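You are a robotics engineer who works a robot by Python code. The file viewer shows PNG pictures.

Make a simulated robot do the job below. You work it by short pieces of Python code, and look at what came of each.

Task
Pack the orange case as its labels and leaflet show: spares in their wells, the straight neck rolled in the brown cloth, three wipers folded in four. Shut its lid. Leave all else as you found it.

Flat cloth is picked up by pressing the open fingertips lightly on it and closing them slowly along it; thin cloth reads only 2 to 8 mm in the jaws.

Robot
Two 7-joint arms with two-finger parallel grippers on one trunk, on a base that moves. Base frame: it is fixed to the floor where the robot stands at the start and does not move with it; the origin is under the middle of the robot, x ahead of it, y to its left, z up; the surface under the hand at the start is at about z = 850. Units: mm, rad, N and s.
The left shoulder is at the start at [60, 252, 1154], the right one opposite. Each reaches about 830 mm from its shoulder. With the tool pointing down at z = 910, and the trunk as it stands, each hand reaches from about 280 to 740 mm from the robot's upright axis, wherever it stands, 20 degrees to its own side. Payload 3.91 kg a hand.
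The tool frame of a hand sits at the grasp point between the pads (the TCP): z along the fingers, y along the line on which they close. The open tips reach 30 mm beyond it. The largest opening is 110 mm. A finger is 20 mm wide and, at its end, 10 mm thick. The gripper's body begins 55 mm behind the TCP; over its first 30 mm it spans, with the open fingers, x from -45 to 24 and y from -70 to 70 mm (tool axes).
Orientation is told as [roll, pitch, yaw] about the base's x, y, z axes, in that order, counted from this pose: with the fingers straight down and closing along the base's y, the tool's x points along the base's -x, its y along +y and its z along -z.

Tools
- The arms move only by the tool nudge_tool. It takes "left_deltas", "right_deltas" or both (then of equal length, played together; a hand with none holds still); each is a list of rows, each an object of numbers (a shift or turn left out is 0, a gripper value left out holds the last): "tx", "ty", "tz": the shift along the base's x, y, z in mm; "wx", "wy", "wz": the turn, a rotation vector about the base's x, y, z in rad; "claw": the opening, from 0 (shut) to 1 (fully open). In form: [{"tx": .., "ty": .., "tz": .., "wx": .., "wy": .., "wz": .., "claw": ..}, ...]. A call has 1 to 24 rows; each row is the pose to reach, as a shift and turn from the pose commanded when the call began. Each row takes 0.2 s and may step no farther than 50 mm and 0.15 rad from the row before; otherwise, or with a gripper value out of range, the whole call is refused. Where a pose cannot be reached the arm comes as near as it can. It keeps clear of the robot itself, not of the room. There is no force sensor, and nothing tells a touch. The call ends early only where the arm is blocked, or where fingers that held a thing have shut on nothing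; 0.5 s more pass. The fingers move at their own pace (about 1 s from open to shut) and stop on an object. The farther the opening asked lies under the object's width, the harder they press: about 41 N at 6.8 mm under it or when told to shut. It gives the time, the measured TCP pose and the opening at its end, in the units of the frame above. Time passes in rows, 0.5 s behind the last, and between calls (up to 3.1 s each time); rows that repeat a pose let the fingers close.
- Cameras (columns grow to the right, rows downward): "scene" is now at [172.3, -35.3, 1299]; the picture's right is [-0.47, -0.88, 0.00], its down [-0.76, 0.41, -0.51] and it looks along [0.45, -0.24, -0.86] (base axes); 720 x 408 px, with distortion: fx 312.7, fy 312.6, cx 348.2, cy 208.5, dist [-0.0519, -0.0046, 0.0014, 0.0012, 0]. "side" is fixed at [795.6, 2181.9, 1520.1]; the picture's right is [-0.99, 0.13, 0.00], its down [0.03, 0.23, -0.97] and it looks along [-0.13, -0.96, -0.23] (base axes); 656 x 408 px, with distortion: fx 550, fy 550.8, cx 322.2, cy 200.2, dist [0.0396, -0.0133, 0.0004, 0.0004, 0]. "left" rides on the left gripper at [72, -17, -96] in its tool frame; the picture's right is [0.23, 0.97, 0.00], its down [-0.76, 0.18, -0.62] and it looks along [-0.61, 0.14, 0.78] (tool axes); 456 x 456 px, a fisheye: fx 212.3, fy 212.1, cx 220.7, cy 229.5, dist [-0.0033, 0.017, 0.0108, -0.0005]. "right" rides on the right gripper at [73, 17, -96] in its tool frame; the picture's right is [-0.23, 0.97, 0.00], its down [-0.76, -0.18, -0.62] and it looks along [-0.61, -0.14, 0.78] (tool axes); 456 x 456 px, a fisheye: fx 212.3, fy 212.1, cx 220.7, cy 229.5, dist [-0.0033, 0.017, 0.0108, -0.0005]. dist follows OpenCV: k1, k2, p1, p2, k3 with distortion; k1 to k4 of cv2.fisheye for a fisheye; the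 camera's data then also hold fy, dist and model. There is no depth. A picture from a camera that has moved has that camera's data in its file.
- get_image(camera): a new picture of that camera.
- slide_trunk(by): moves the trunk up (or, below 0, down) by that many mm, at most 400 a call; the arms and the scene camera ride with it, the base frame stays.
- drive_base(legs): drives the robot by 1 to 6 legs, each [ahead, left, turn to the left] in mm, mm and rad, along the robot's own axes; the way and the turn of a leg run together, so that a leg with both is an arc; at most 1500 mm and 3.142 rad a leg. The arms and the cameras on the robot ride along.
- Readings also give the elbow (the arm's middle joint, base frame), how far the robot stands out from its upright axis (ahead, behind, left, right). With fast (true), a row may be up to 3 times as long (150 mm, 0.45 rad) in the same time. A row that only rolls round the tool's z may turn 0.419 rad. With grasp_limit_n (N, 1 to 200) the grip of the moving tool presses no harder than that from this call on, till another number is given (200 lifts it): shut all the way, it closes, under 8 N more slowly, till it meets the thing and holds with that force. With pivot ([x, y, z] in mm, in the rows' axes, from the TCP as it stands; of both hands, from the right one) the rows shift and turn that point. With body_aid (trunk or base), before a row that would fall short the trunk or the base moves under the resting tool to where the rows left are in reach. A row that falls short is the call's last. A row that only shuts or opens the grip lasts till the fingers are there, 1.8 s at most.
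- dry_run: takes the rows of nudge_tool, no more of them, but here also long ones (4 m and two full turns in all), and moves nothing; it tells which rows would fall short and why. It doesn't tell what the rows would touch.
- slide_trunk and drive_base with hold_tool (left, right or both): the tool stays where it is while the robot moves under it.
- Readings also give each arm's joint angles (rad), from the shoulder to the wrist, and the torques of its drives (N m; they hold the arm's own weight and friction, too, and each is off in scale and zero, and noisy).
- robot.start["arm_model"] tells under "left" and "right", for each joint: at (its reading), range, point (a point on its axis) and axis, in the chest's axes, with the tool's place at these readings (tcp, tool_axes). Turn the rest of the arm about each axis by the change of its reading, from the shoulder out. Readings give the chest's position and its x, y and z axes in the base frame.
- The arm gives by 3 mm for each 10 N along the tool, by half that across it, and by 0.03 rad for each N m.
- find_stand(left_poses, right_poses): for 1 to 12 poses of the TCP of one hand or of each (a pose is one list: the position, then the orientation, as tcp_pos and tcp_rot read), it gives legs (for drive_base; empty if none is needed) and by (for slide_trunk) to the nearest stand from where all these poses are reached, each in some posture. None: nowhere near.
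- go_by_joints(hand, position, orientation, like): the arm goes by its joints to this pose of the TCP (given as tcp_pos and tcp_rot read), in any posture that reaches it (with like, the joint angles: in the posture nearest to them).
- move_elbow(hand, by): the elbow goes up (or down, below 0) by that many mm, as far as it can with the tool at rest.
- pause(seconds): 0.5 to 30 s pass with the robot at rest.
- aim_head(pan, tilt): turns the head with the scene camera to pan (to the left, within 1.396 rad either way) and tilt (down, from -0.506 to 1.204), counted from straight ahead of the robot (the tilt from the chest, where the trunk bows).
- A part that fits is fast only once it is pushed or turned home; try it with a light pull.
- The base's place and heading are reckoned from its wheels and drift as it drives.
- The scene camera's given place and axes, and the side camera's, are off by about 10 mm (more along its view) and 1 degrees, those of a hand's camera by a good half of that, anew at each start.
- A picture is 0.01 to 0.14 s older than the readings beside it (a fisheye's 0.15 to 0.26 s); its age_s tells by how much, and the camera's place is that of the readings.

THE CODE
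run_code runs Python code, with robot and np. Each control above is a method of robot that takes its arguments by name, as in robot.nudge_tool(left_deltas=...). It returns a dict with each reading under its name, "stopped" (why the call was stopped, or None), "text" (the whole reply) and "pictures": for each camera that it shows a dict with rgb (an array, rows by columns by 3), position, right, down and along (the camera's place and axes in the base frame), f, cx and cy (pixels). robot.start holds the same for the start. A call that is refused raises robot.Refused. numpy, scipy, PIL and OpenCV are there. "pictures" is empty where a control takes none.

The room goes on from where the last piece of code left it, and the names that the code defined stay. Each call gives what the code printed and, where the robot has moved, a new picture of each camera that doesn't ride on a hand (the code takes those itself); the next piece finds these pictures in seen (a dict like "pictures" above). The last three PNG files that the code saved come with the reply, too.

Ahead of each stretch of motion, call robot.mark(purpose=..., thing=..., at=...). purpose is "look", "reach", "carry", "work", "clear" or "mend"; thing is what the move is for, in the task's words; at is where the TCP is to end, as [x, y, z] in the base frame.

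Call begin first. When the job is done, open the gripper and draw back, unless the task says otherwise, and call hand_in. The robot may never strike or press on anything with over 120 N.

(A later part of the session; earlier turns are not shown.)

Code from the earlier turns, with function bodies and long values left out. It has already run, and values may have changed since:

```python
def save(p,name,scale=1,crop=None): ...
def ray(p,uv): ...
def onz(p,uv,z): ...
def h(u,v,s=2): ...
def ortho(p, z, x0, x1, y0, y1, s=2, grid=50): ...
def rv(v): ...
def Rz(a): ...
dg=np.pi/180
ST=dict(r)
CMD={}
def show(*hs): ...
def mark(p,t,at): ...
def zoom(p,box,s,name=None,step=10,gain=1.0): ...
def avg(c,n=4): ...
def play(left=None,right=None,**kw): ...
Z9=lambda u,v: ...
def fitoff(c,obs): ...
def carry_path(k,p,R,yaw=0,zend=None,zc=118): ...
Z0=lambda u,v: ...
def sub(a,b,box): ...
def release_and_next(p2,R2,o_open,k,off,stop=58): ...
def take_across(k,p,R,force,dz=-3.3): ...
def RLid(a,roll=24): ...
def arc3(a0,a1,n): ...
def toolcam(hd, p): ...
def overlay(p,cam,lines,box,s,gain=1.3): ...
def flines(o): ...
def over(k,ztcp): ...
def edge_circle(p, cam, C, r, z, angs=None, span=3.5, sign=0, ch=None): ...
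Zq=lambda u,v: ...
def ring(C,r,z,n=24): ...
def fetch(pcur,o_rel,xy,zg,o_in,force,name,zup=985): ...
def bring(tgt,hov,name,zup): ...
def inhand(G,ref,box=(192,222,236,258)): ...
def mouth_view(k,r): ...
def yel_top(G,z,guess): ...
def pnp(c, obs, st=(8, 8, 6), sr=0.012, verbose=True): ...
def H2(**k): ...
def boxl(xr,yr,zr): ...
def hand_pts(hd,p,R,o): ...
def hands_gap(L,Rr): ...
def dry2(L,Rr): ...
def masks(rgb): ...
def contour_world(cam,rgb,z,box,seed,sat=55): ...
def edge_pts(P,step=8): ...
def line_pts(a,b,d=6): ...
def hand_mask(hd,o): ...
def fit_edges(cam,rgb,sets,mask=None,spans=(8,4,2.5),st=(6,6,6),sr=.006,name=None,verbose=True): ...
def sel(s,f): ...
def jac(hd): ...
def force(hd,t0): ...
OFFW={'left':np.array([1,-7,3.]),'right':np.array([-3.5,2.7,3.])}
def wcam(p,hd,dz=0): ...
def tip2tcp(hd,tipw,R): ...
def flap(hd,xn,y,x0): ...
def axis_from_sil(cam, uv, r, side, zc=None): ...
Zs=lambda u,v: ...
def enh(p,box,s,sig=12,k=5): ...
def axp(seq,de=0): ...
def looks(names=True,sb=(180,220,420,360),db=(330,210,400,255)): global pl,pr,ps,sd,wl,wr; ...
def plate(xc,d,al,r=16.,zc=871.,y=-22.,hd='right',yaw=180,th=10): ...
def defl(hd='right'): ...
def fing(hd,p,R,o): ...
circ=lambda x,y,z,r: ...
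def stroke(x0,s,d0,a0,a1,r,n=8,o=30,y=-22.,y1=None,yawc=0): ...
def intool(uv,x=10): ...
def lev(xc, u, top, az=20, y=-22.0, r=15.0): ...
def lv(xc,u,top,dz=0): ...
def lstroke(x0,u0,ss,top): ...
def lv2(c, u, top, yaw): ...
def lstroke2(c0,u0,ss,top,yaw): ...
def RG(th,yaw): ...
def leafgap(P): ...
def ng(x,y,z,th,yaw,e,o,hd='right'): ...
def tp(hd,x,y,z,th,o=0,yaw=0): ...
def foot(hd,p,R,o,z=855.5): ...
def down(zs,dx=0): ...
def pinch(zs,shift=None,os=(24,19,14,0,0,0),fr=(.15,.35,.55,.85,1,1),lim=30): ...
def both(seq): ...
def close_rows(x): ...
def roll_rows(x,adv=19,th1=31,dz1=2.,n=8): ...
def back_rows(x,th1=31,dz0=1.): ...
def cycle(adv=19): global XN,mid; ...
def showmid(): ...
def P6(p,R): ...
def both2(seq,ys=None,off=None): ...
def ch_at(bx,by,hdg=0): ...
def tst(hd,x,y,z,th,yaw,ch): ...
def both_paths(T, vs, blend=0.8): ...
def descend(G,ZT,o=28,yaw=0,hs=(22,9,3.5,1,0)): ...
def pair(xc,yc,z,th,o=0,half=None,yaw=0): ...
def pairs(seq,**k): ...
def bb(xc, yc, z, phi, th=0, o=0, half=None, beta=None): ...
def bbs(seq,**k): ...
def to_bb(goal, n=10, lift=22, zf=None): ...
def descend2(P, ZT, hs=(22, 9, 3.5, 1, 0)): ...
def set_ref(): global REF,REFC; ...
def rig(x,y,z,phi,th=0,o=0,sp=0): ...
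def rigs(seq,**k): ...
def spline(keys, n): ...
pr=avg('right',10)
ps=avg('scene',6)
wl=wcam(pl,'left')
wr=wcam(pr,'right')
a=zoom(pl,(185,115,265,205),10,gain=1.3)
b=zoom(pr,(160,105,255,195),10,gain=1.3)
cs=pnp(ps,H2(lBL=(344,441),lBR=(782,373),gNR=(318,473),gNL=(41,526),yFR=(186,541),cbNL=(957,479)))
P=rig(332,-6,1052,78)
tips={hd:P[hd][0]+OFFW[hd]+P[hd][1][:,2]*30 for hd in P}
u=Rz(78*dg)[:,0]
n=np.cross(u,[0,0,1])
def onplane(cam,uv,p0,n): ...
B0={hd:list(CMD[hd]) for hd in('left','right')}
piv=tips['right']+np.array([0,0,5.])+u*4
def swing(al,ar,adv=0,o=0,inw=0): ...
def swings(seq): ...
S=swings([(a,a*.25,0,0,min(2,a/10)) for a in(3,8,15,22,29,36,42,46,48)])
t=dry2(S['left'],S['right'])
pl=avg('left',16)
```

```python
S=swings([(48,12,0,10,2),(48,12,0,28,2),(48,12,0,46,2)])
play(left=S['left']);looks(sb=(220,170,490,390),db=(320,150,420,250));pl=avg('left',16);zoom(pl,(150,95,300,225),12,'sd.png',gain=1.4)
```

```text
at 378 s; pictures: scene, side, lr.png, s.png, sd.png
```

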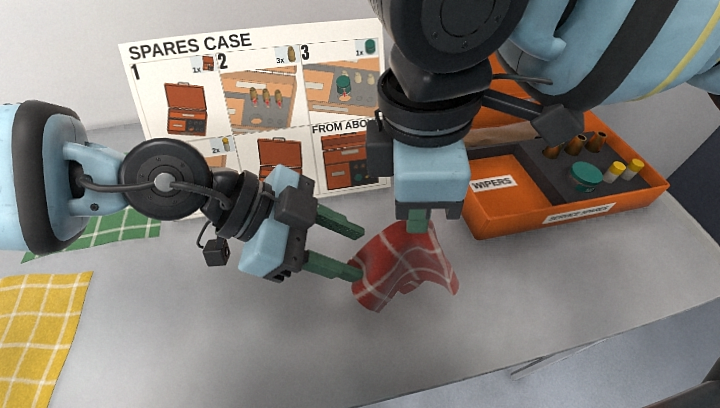

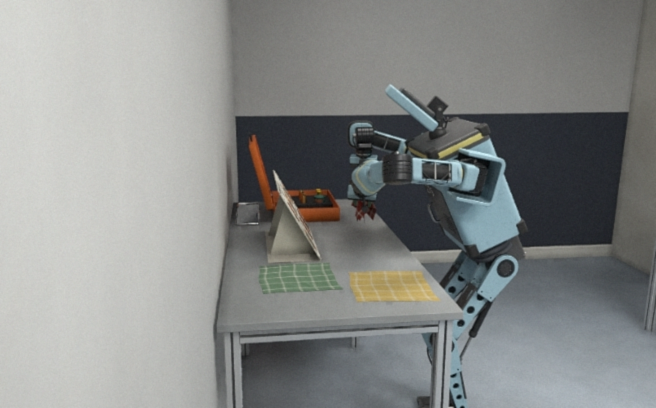

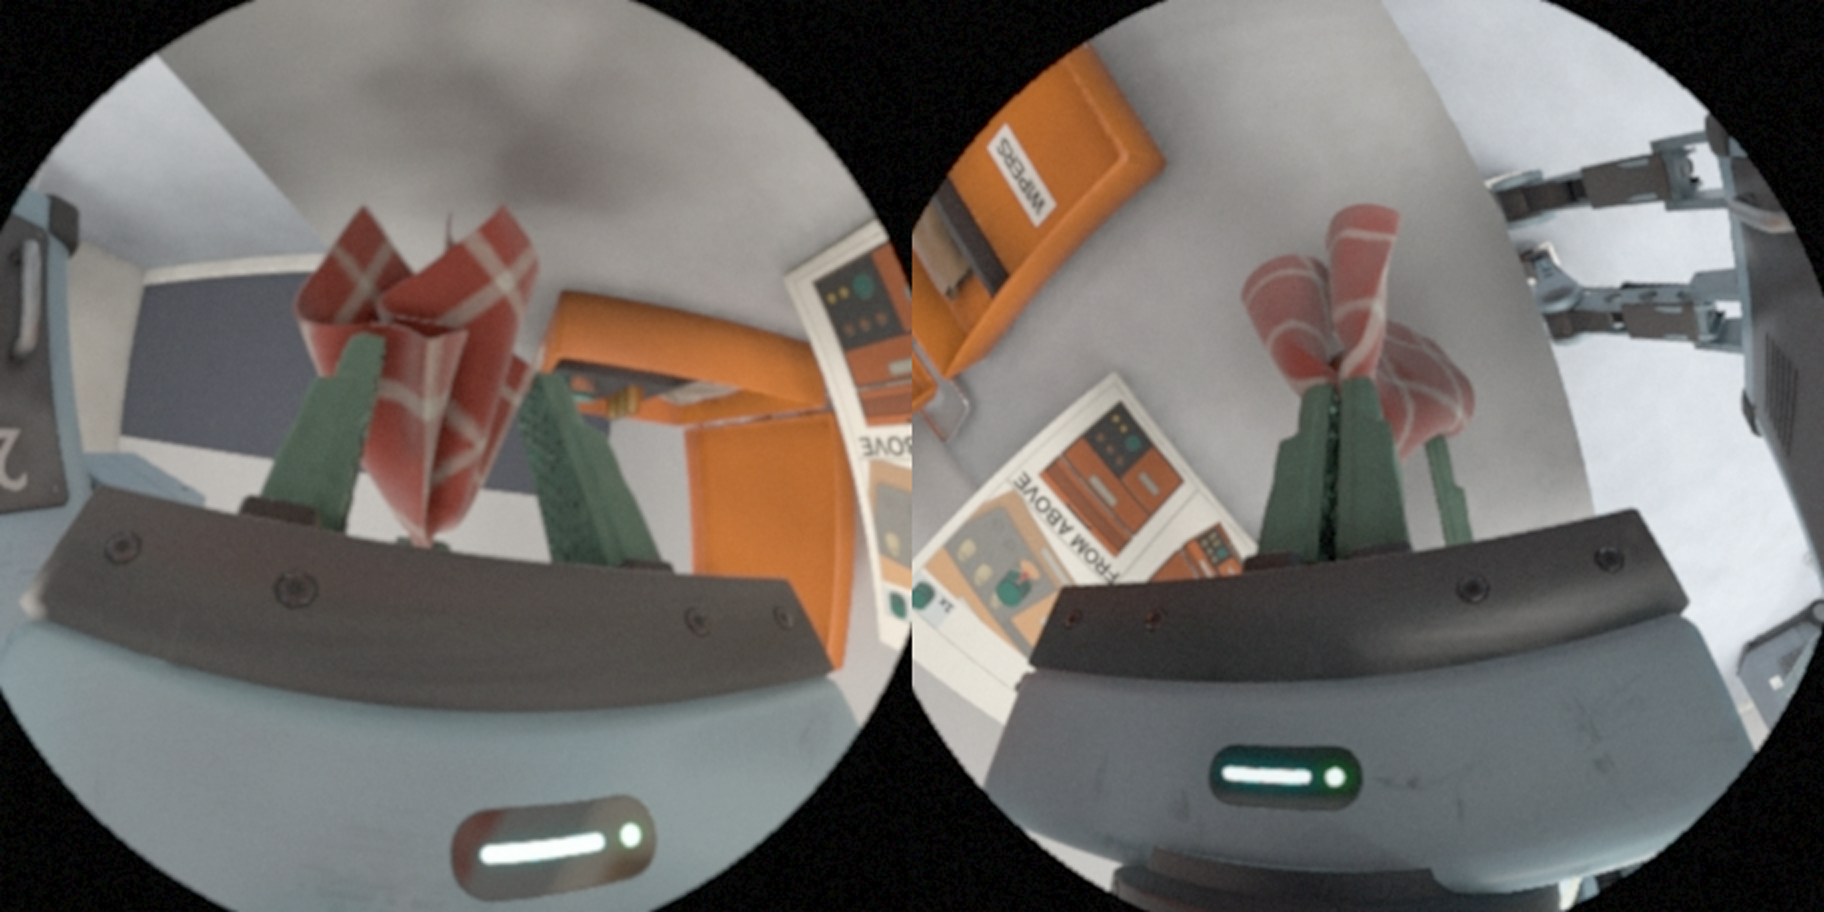

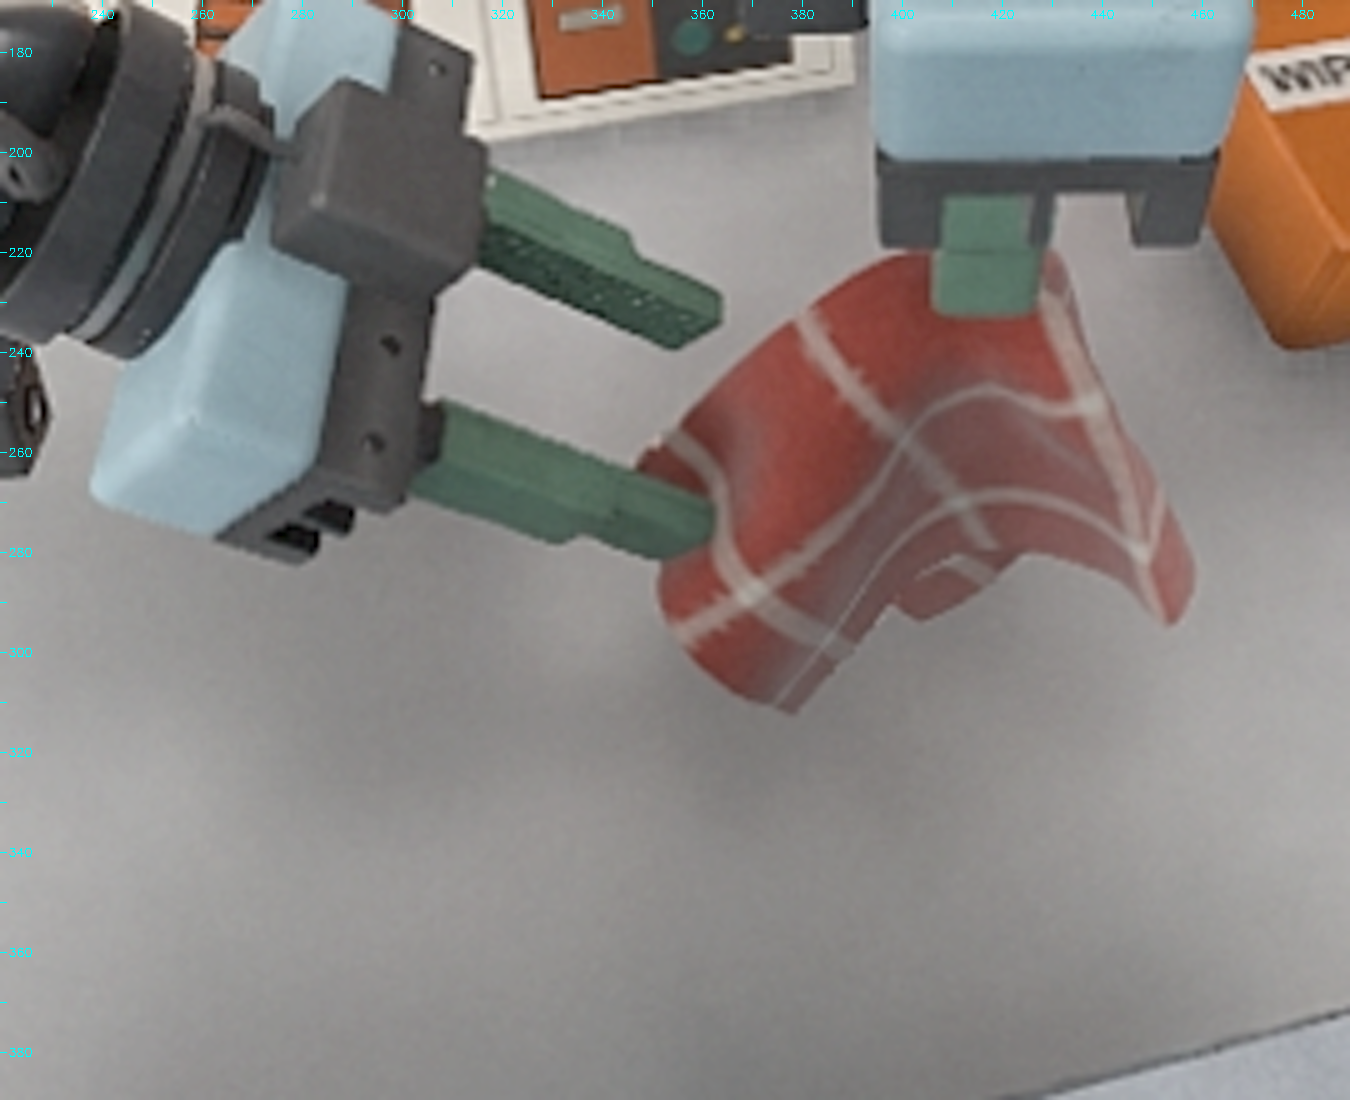

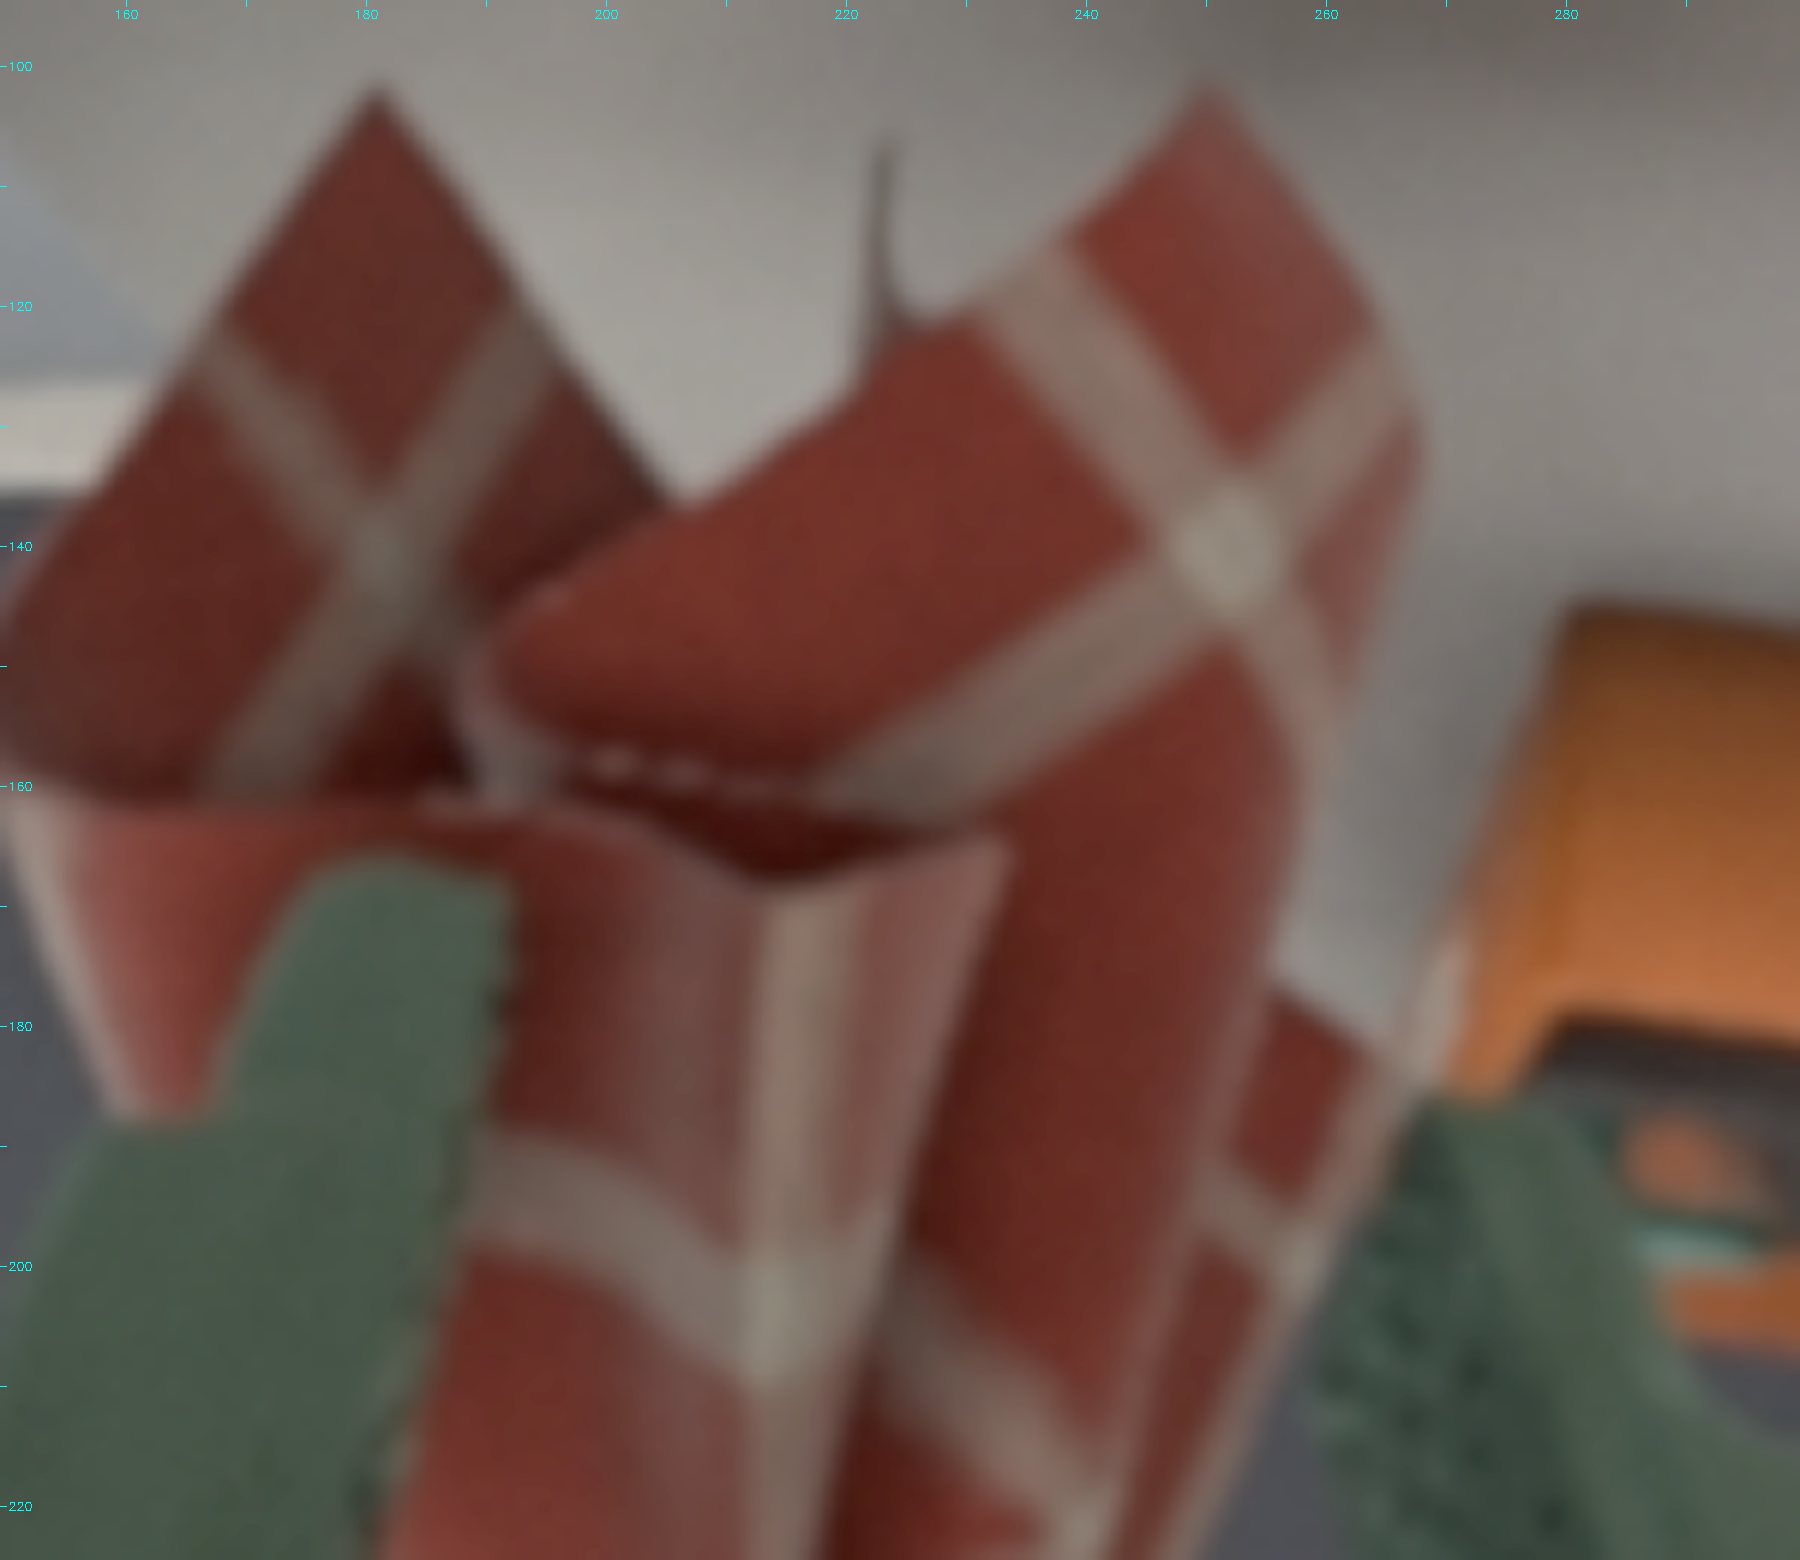

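```python
def shl(s,d): return (s[0]+np.array(d),s[1],s[2])
L=[shl(swing(48,12,a,o,w)['left'],-n*d) for a,o,w,d in((4,44,4,3),(10,40,5,4),(13,30,5,4),(14,16,5,3),(14,0,5,2),(14,0,5,2))]
play(left=L,grasp_limit_n=30);print(ST['left_opening'])
pl=avg('left',8);a=zoom(pl,(150,95,300,225),7,gain=1.4)
S=swings([(al,al*.25,14,0,5-(48-al)/48*2) for al in(46,42,35,28,21,14,8,3,0)])
print(hands_gap(S['left'],S['right']))
play(**S);show();looks(sb=(220,150,490,370),db=(320,150,420,250))
```

```text
2.3
[70, 66, 59, 51, 43, 35, 28, 23, 20]
left pos [344.8, 48.2, 1065.3] rot [0.0, -0.089, -1.854] open 2.3 elb [264.0, 335.0, 1376.2] 
   q [2.775, 0.063, -2.077, 1.794, -0.77, 1.019, 2.604] tq [13.51, 7.64, 5.39, -4.94, 0.42, -0.6, -0.35] 
   cmd [ 344.    48.6 1064.9]
right pos [326.5, -48.5, 1080.6] rot [0.0, -0.091, 1.286] open 2.3 elb [270.0, -364.0, 1215.1] 
   q [2.215, 0.731, -1.407, 2.194, 1.857, -1.632, 0.204] tq [12.57, -0.8, 8.13, -1.9, 0.01, 0.0, -0.1] 
   cmd [ 326.2  -48.4 1080.6]
t 383.5 stopped None base [-48.7, 89.2, -0.007] chest [-6.2, 89.8, 1163.5]
at 384 s; pictures: scene, side, lr.png, s.png, sd.png
```

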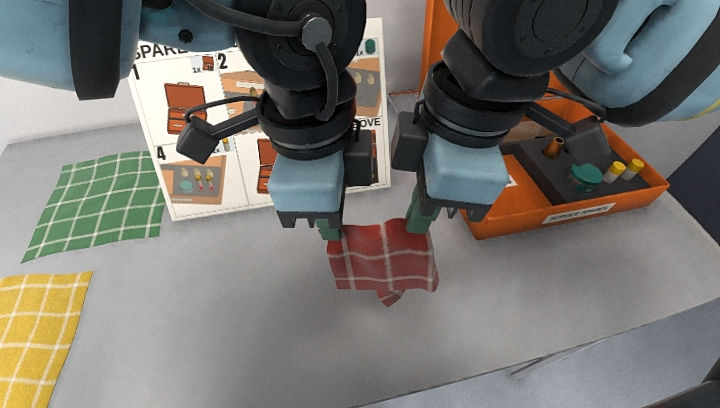

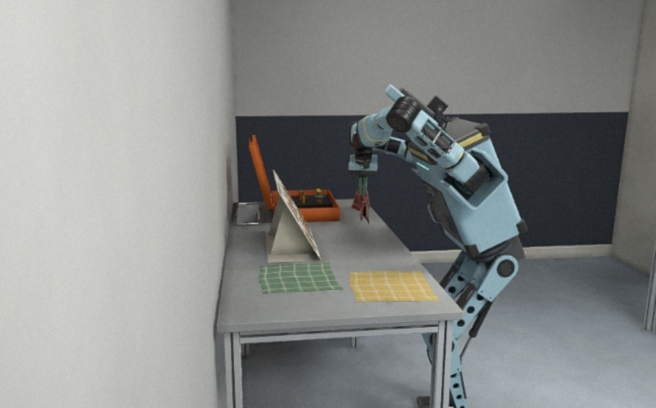

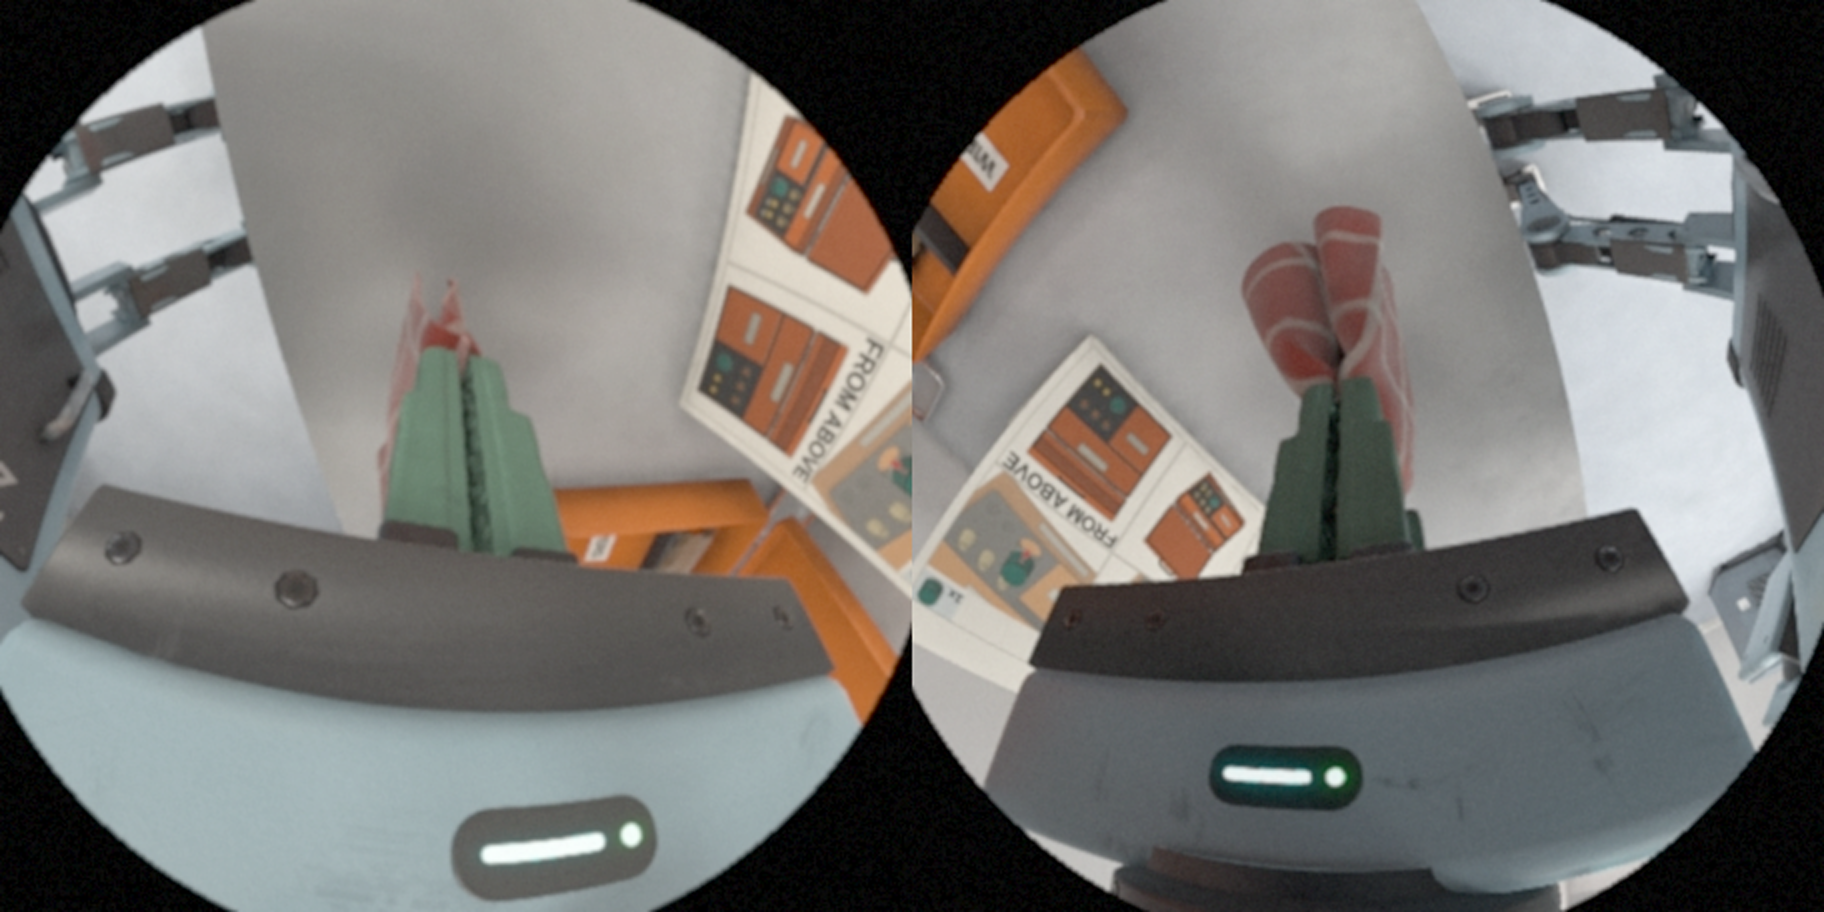

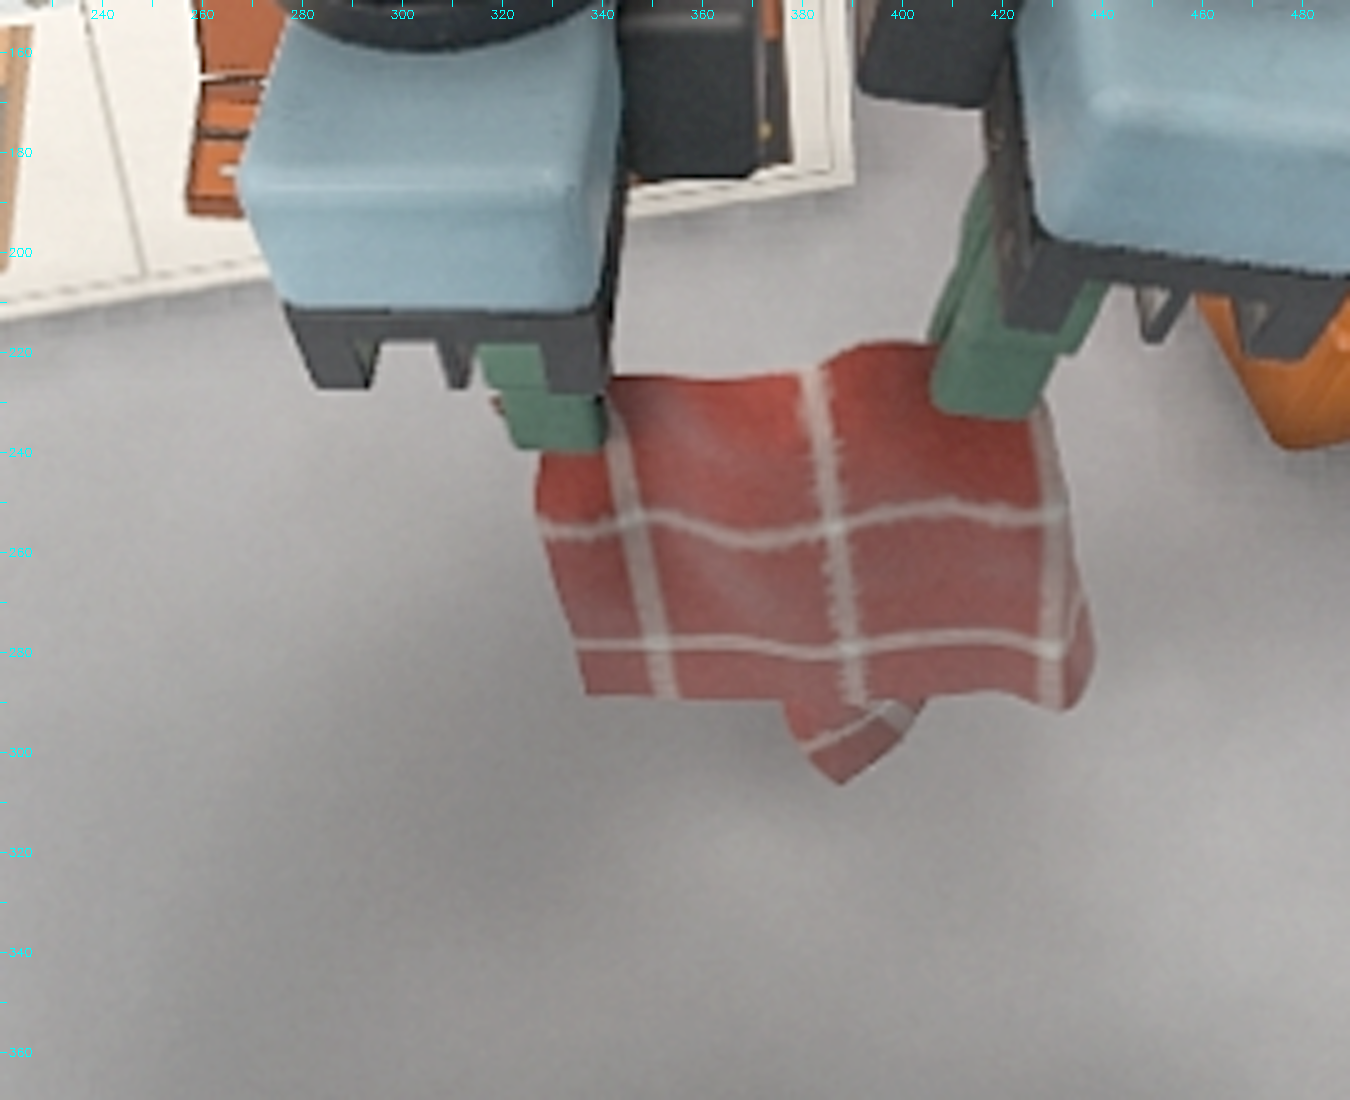

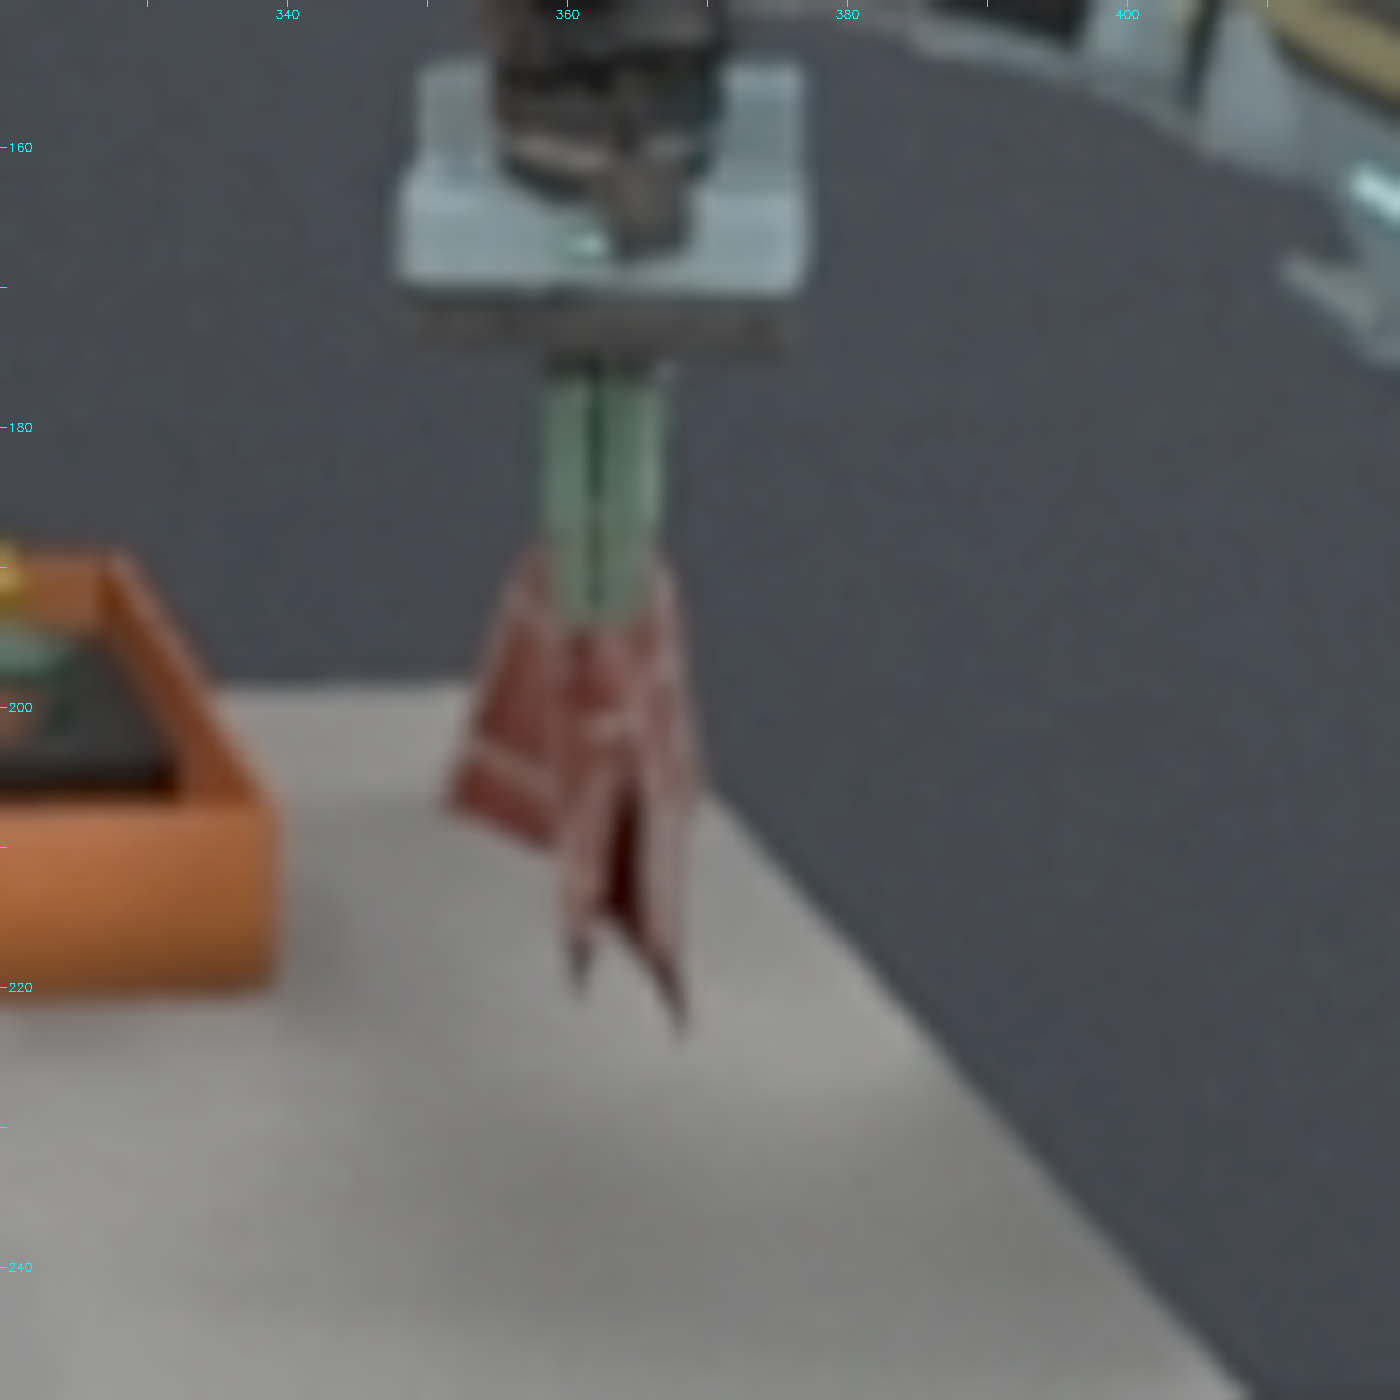

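```python
mark('mend','red wiper',[480,30,895])
phi0=set_ref();c=REFC
K=[(c[0],c[1],c[2],phi0,0),(328,10,1026,80,0),(340,20,1010,83,2),(372,28,982,87,5),(405,30,948,90,9),(438,30,912,90,12),(466,30,882,90,15),(482,30,868,90,16)]
S=rigs(spline(K,13))
for hd,s in(('left',-1),('right',1)):
    S[hd]=[(p+[0,0,s*7*(1-min(1,(i+1)/11))],R,o) for i,(p,R,o) in enumerate(S[hd])]
print([leafgap(hand_pts('left',*s)) for s in S['left']])
t=dry2(S['left'],S['right']);print(t,hands_gap(S['left'],S['right']))
if 'every row' in t:
    play(**S);show();looks(sb=(220,150,490,370),db=(300,170,400,260))
```

```text
centre [ 331.5   -8.1 1045. ] phi 78.1 spacing 89.6 dz -13.9
[257, 252, 237, 217, 195, 173, 150, 126, 102, 78, 54, 34, 24]
every row is in reach [20, 20, 20, 21, 21, 21, 21, 21, 20, 20, 20, 20, 20]
left pos [493.7, 86.7, 893.7] rot [-0.281, -0.107, -1.622] open 2.3 elb [344.0, 307.0, 1186.9] 
   q [2.157, -0.024, -2.189, 1.005, -0.785, 1.281, 2.285] tq [19.16, 3.61, 4.19, -2.31, 0.52, -0.31, -0.38] 
   cmd [492.9  87.7 893.7]
right pos [494.4, -11.4, 895.1] rot [0.276, -0.068, 1.471] open 2.3 elb [329.9, -248.8, 1112.2] 
   q [1.876, 0.344, -1.592, 1.239, 1.742, -1.566, -0.6] tq [18.26, -0.01, 7.95, 1.16, 0.12, -0.05, -0.03] 
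   cmd [494.7 -11.4 895.5]
t 386.9 stopped None base [-48.7, 89.2, -0.007] chest [-6.1, 89.9, 1163.0]
at 387 s; pictures: scene, side, lr.png, s.png, sd.png
```

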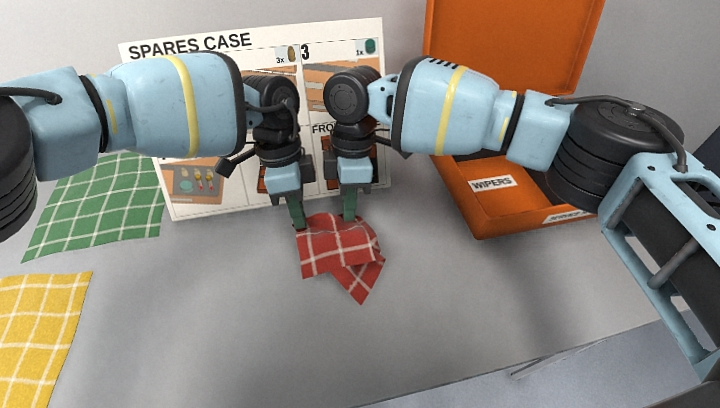

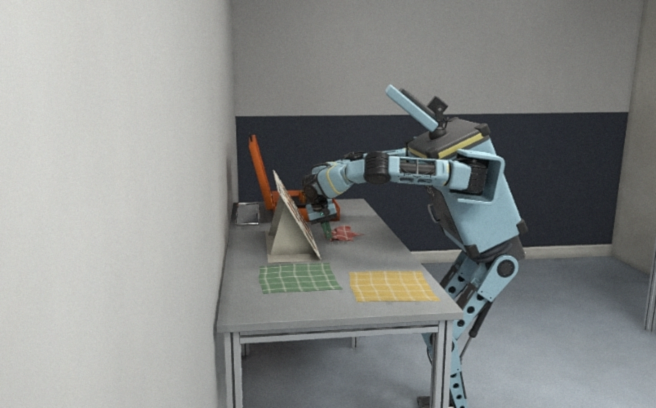

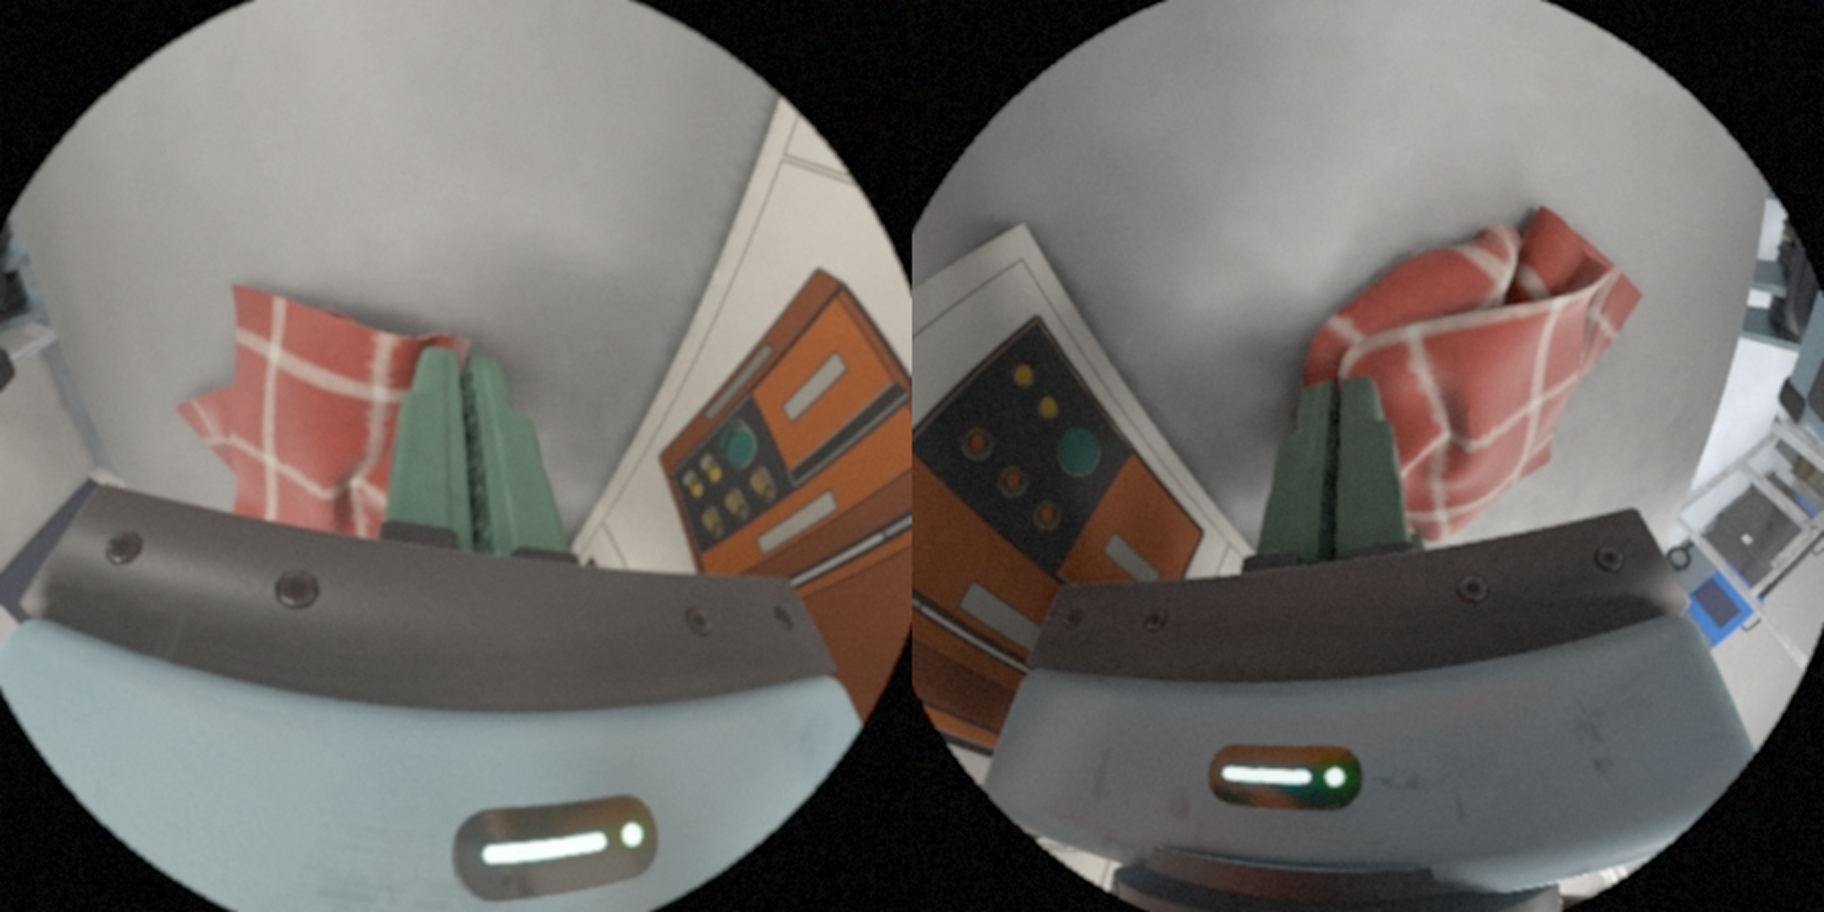

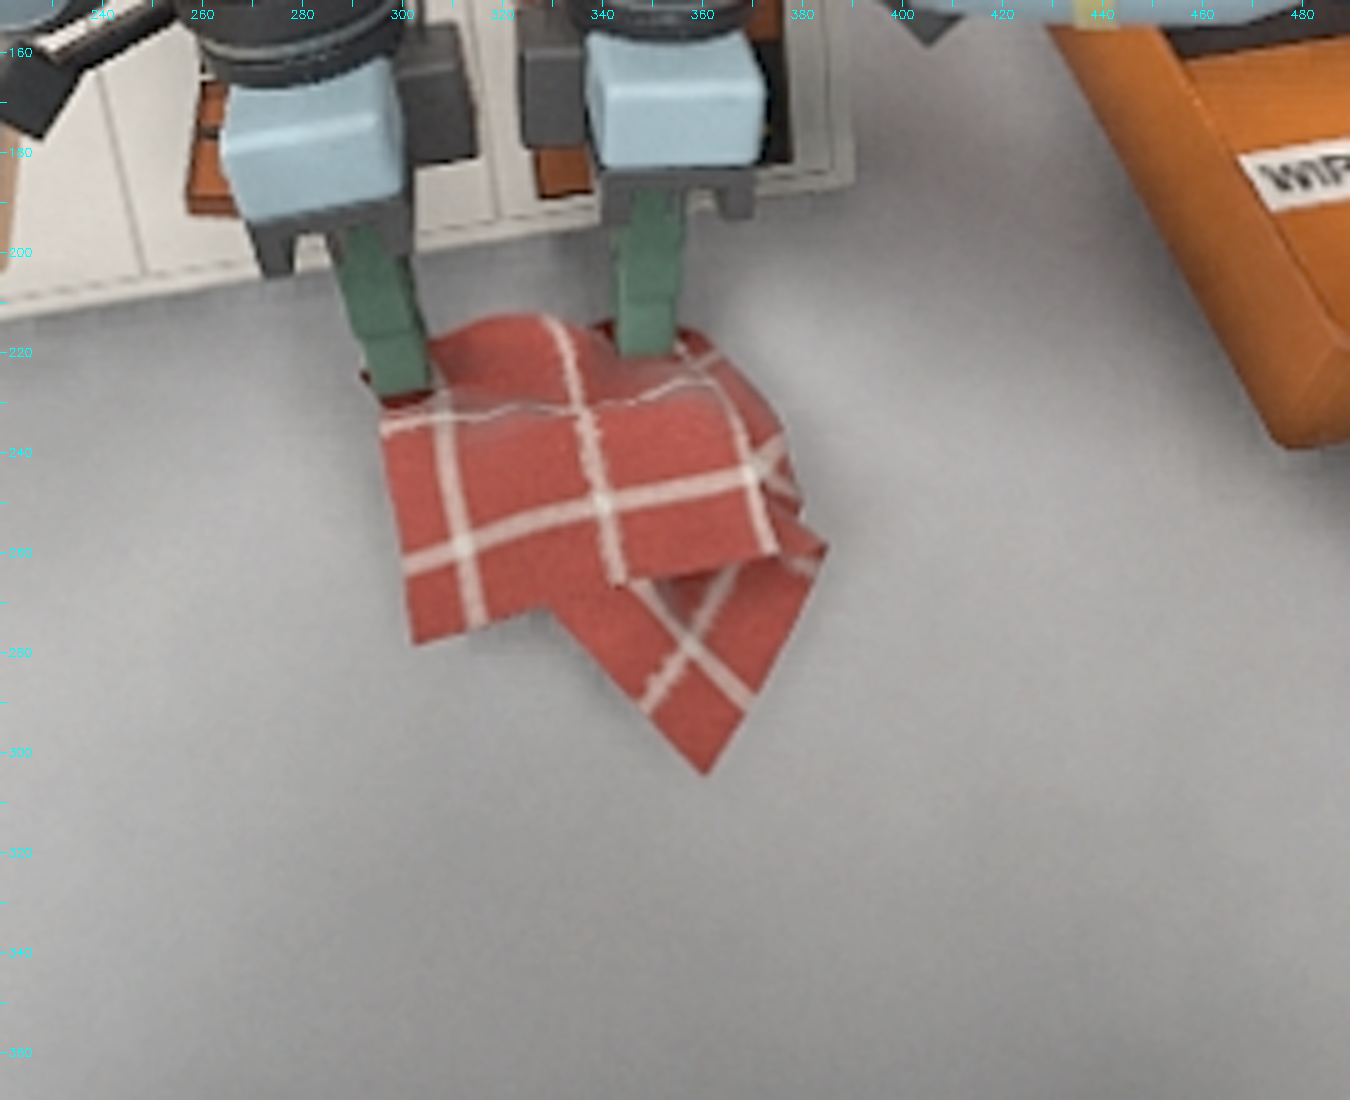

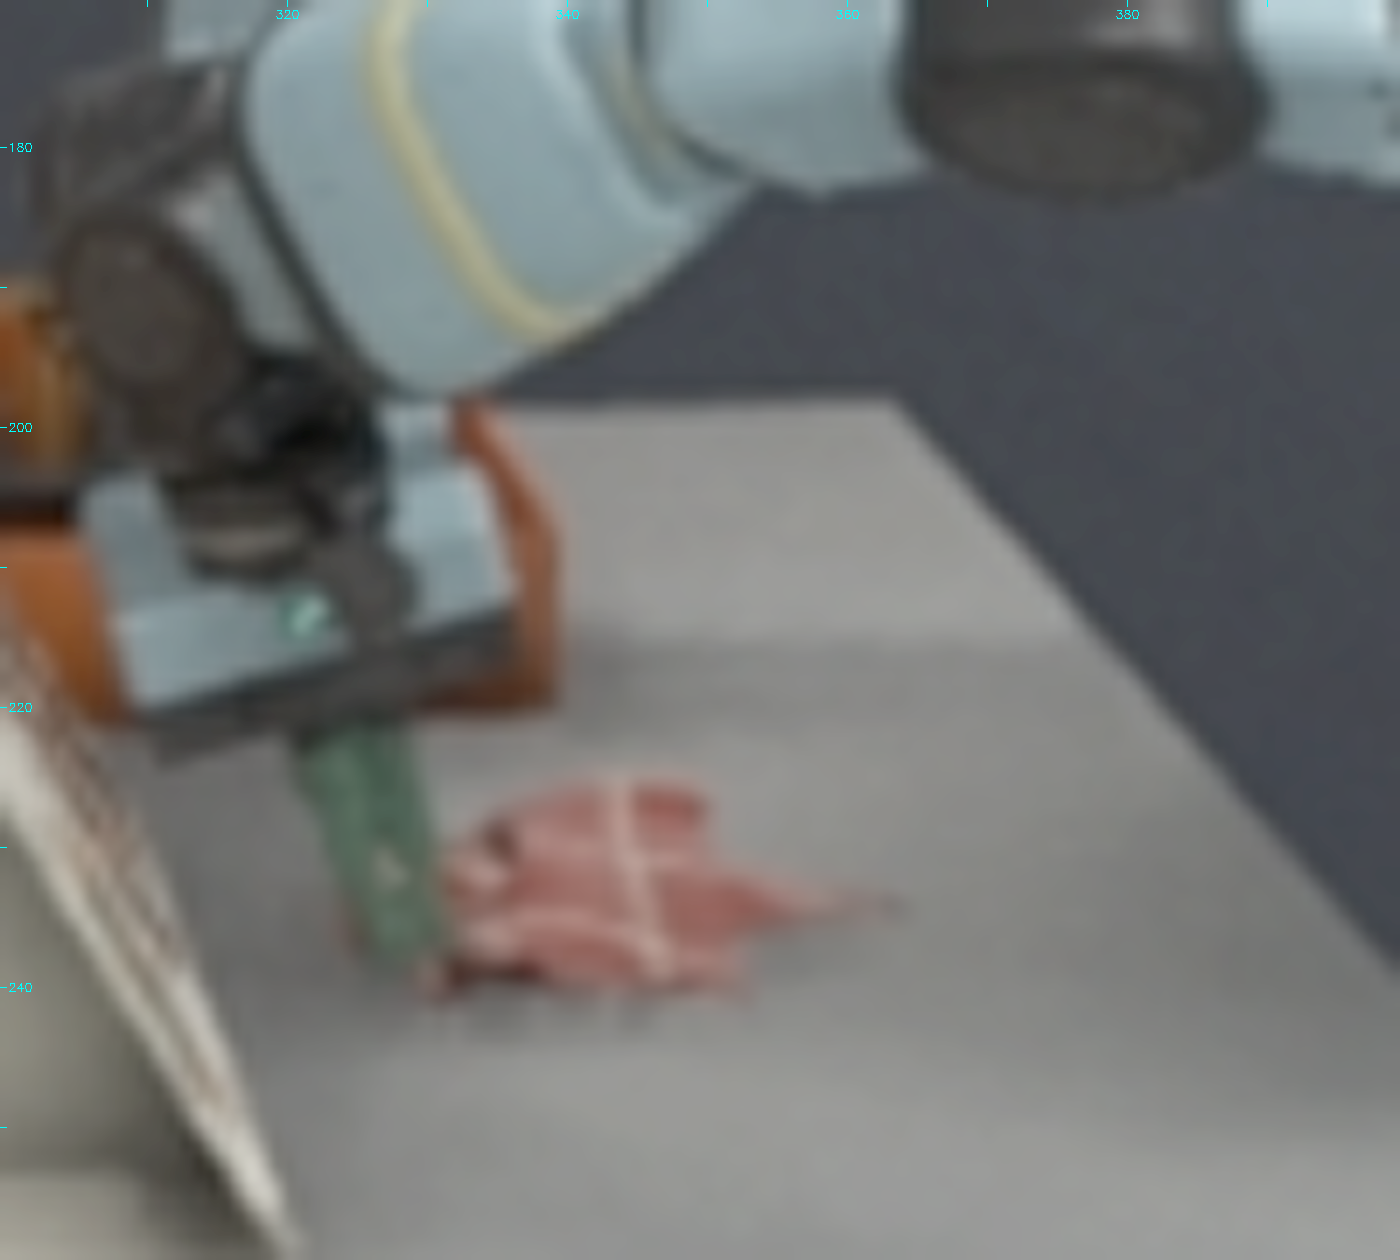

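```python
for nme,uv in[('C1',(302,278.3)),('C1edge',(329,271)),('C1side',(296,236)),('C2',(360.5,304.5)),('C2edge',(385,259)),('C2side',(330,272))]:
    print(nme,onz(cs,uv,857))
print(onz(wr,h(1642-912,296),857),onz(wr,h(1543-912,207),857),onz(wl,h(233,284),857),onz(wl,h(176,407),857))
save(ortho(cs,857,260,540,-110,170,4,grid=25),'o.png')
```

```text
C1 [384.5  84.9 857. ]
C1edge [388.5  40.5 857. ]
C1side [467.3  85.5 857. ]
C2 [323.4   3.8 857. ]
C2edge [391.1 -54.3 857. ]
C2side [386.4  39.3 857. ]
[325.3  -1.  857. ] [385.5 -56.2 857. ] [388.9  84.1 857. ] [331.5   5.5 857. ]
at 387 s; pictures: o.png
```

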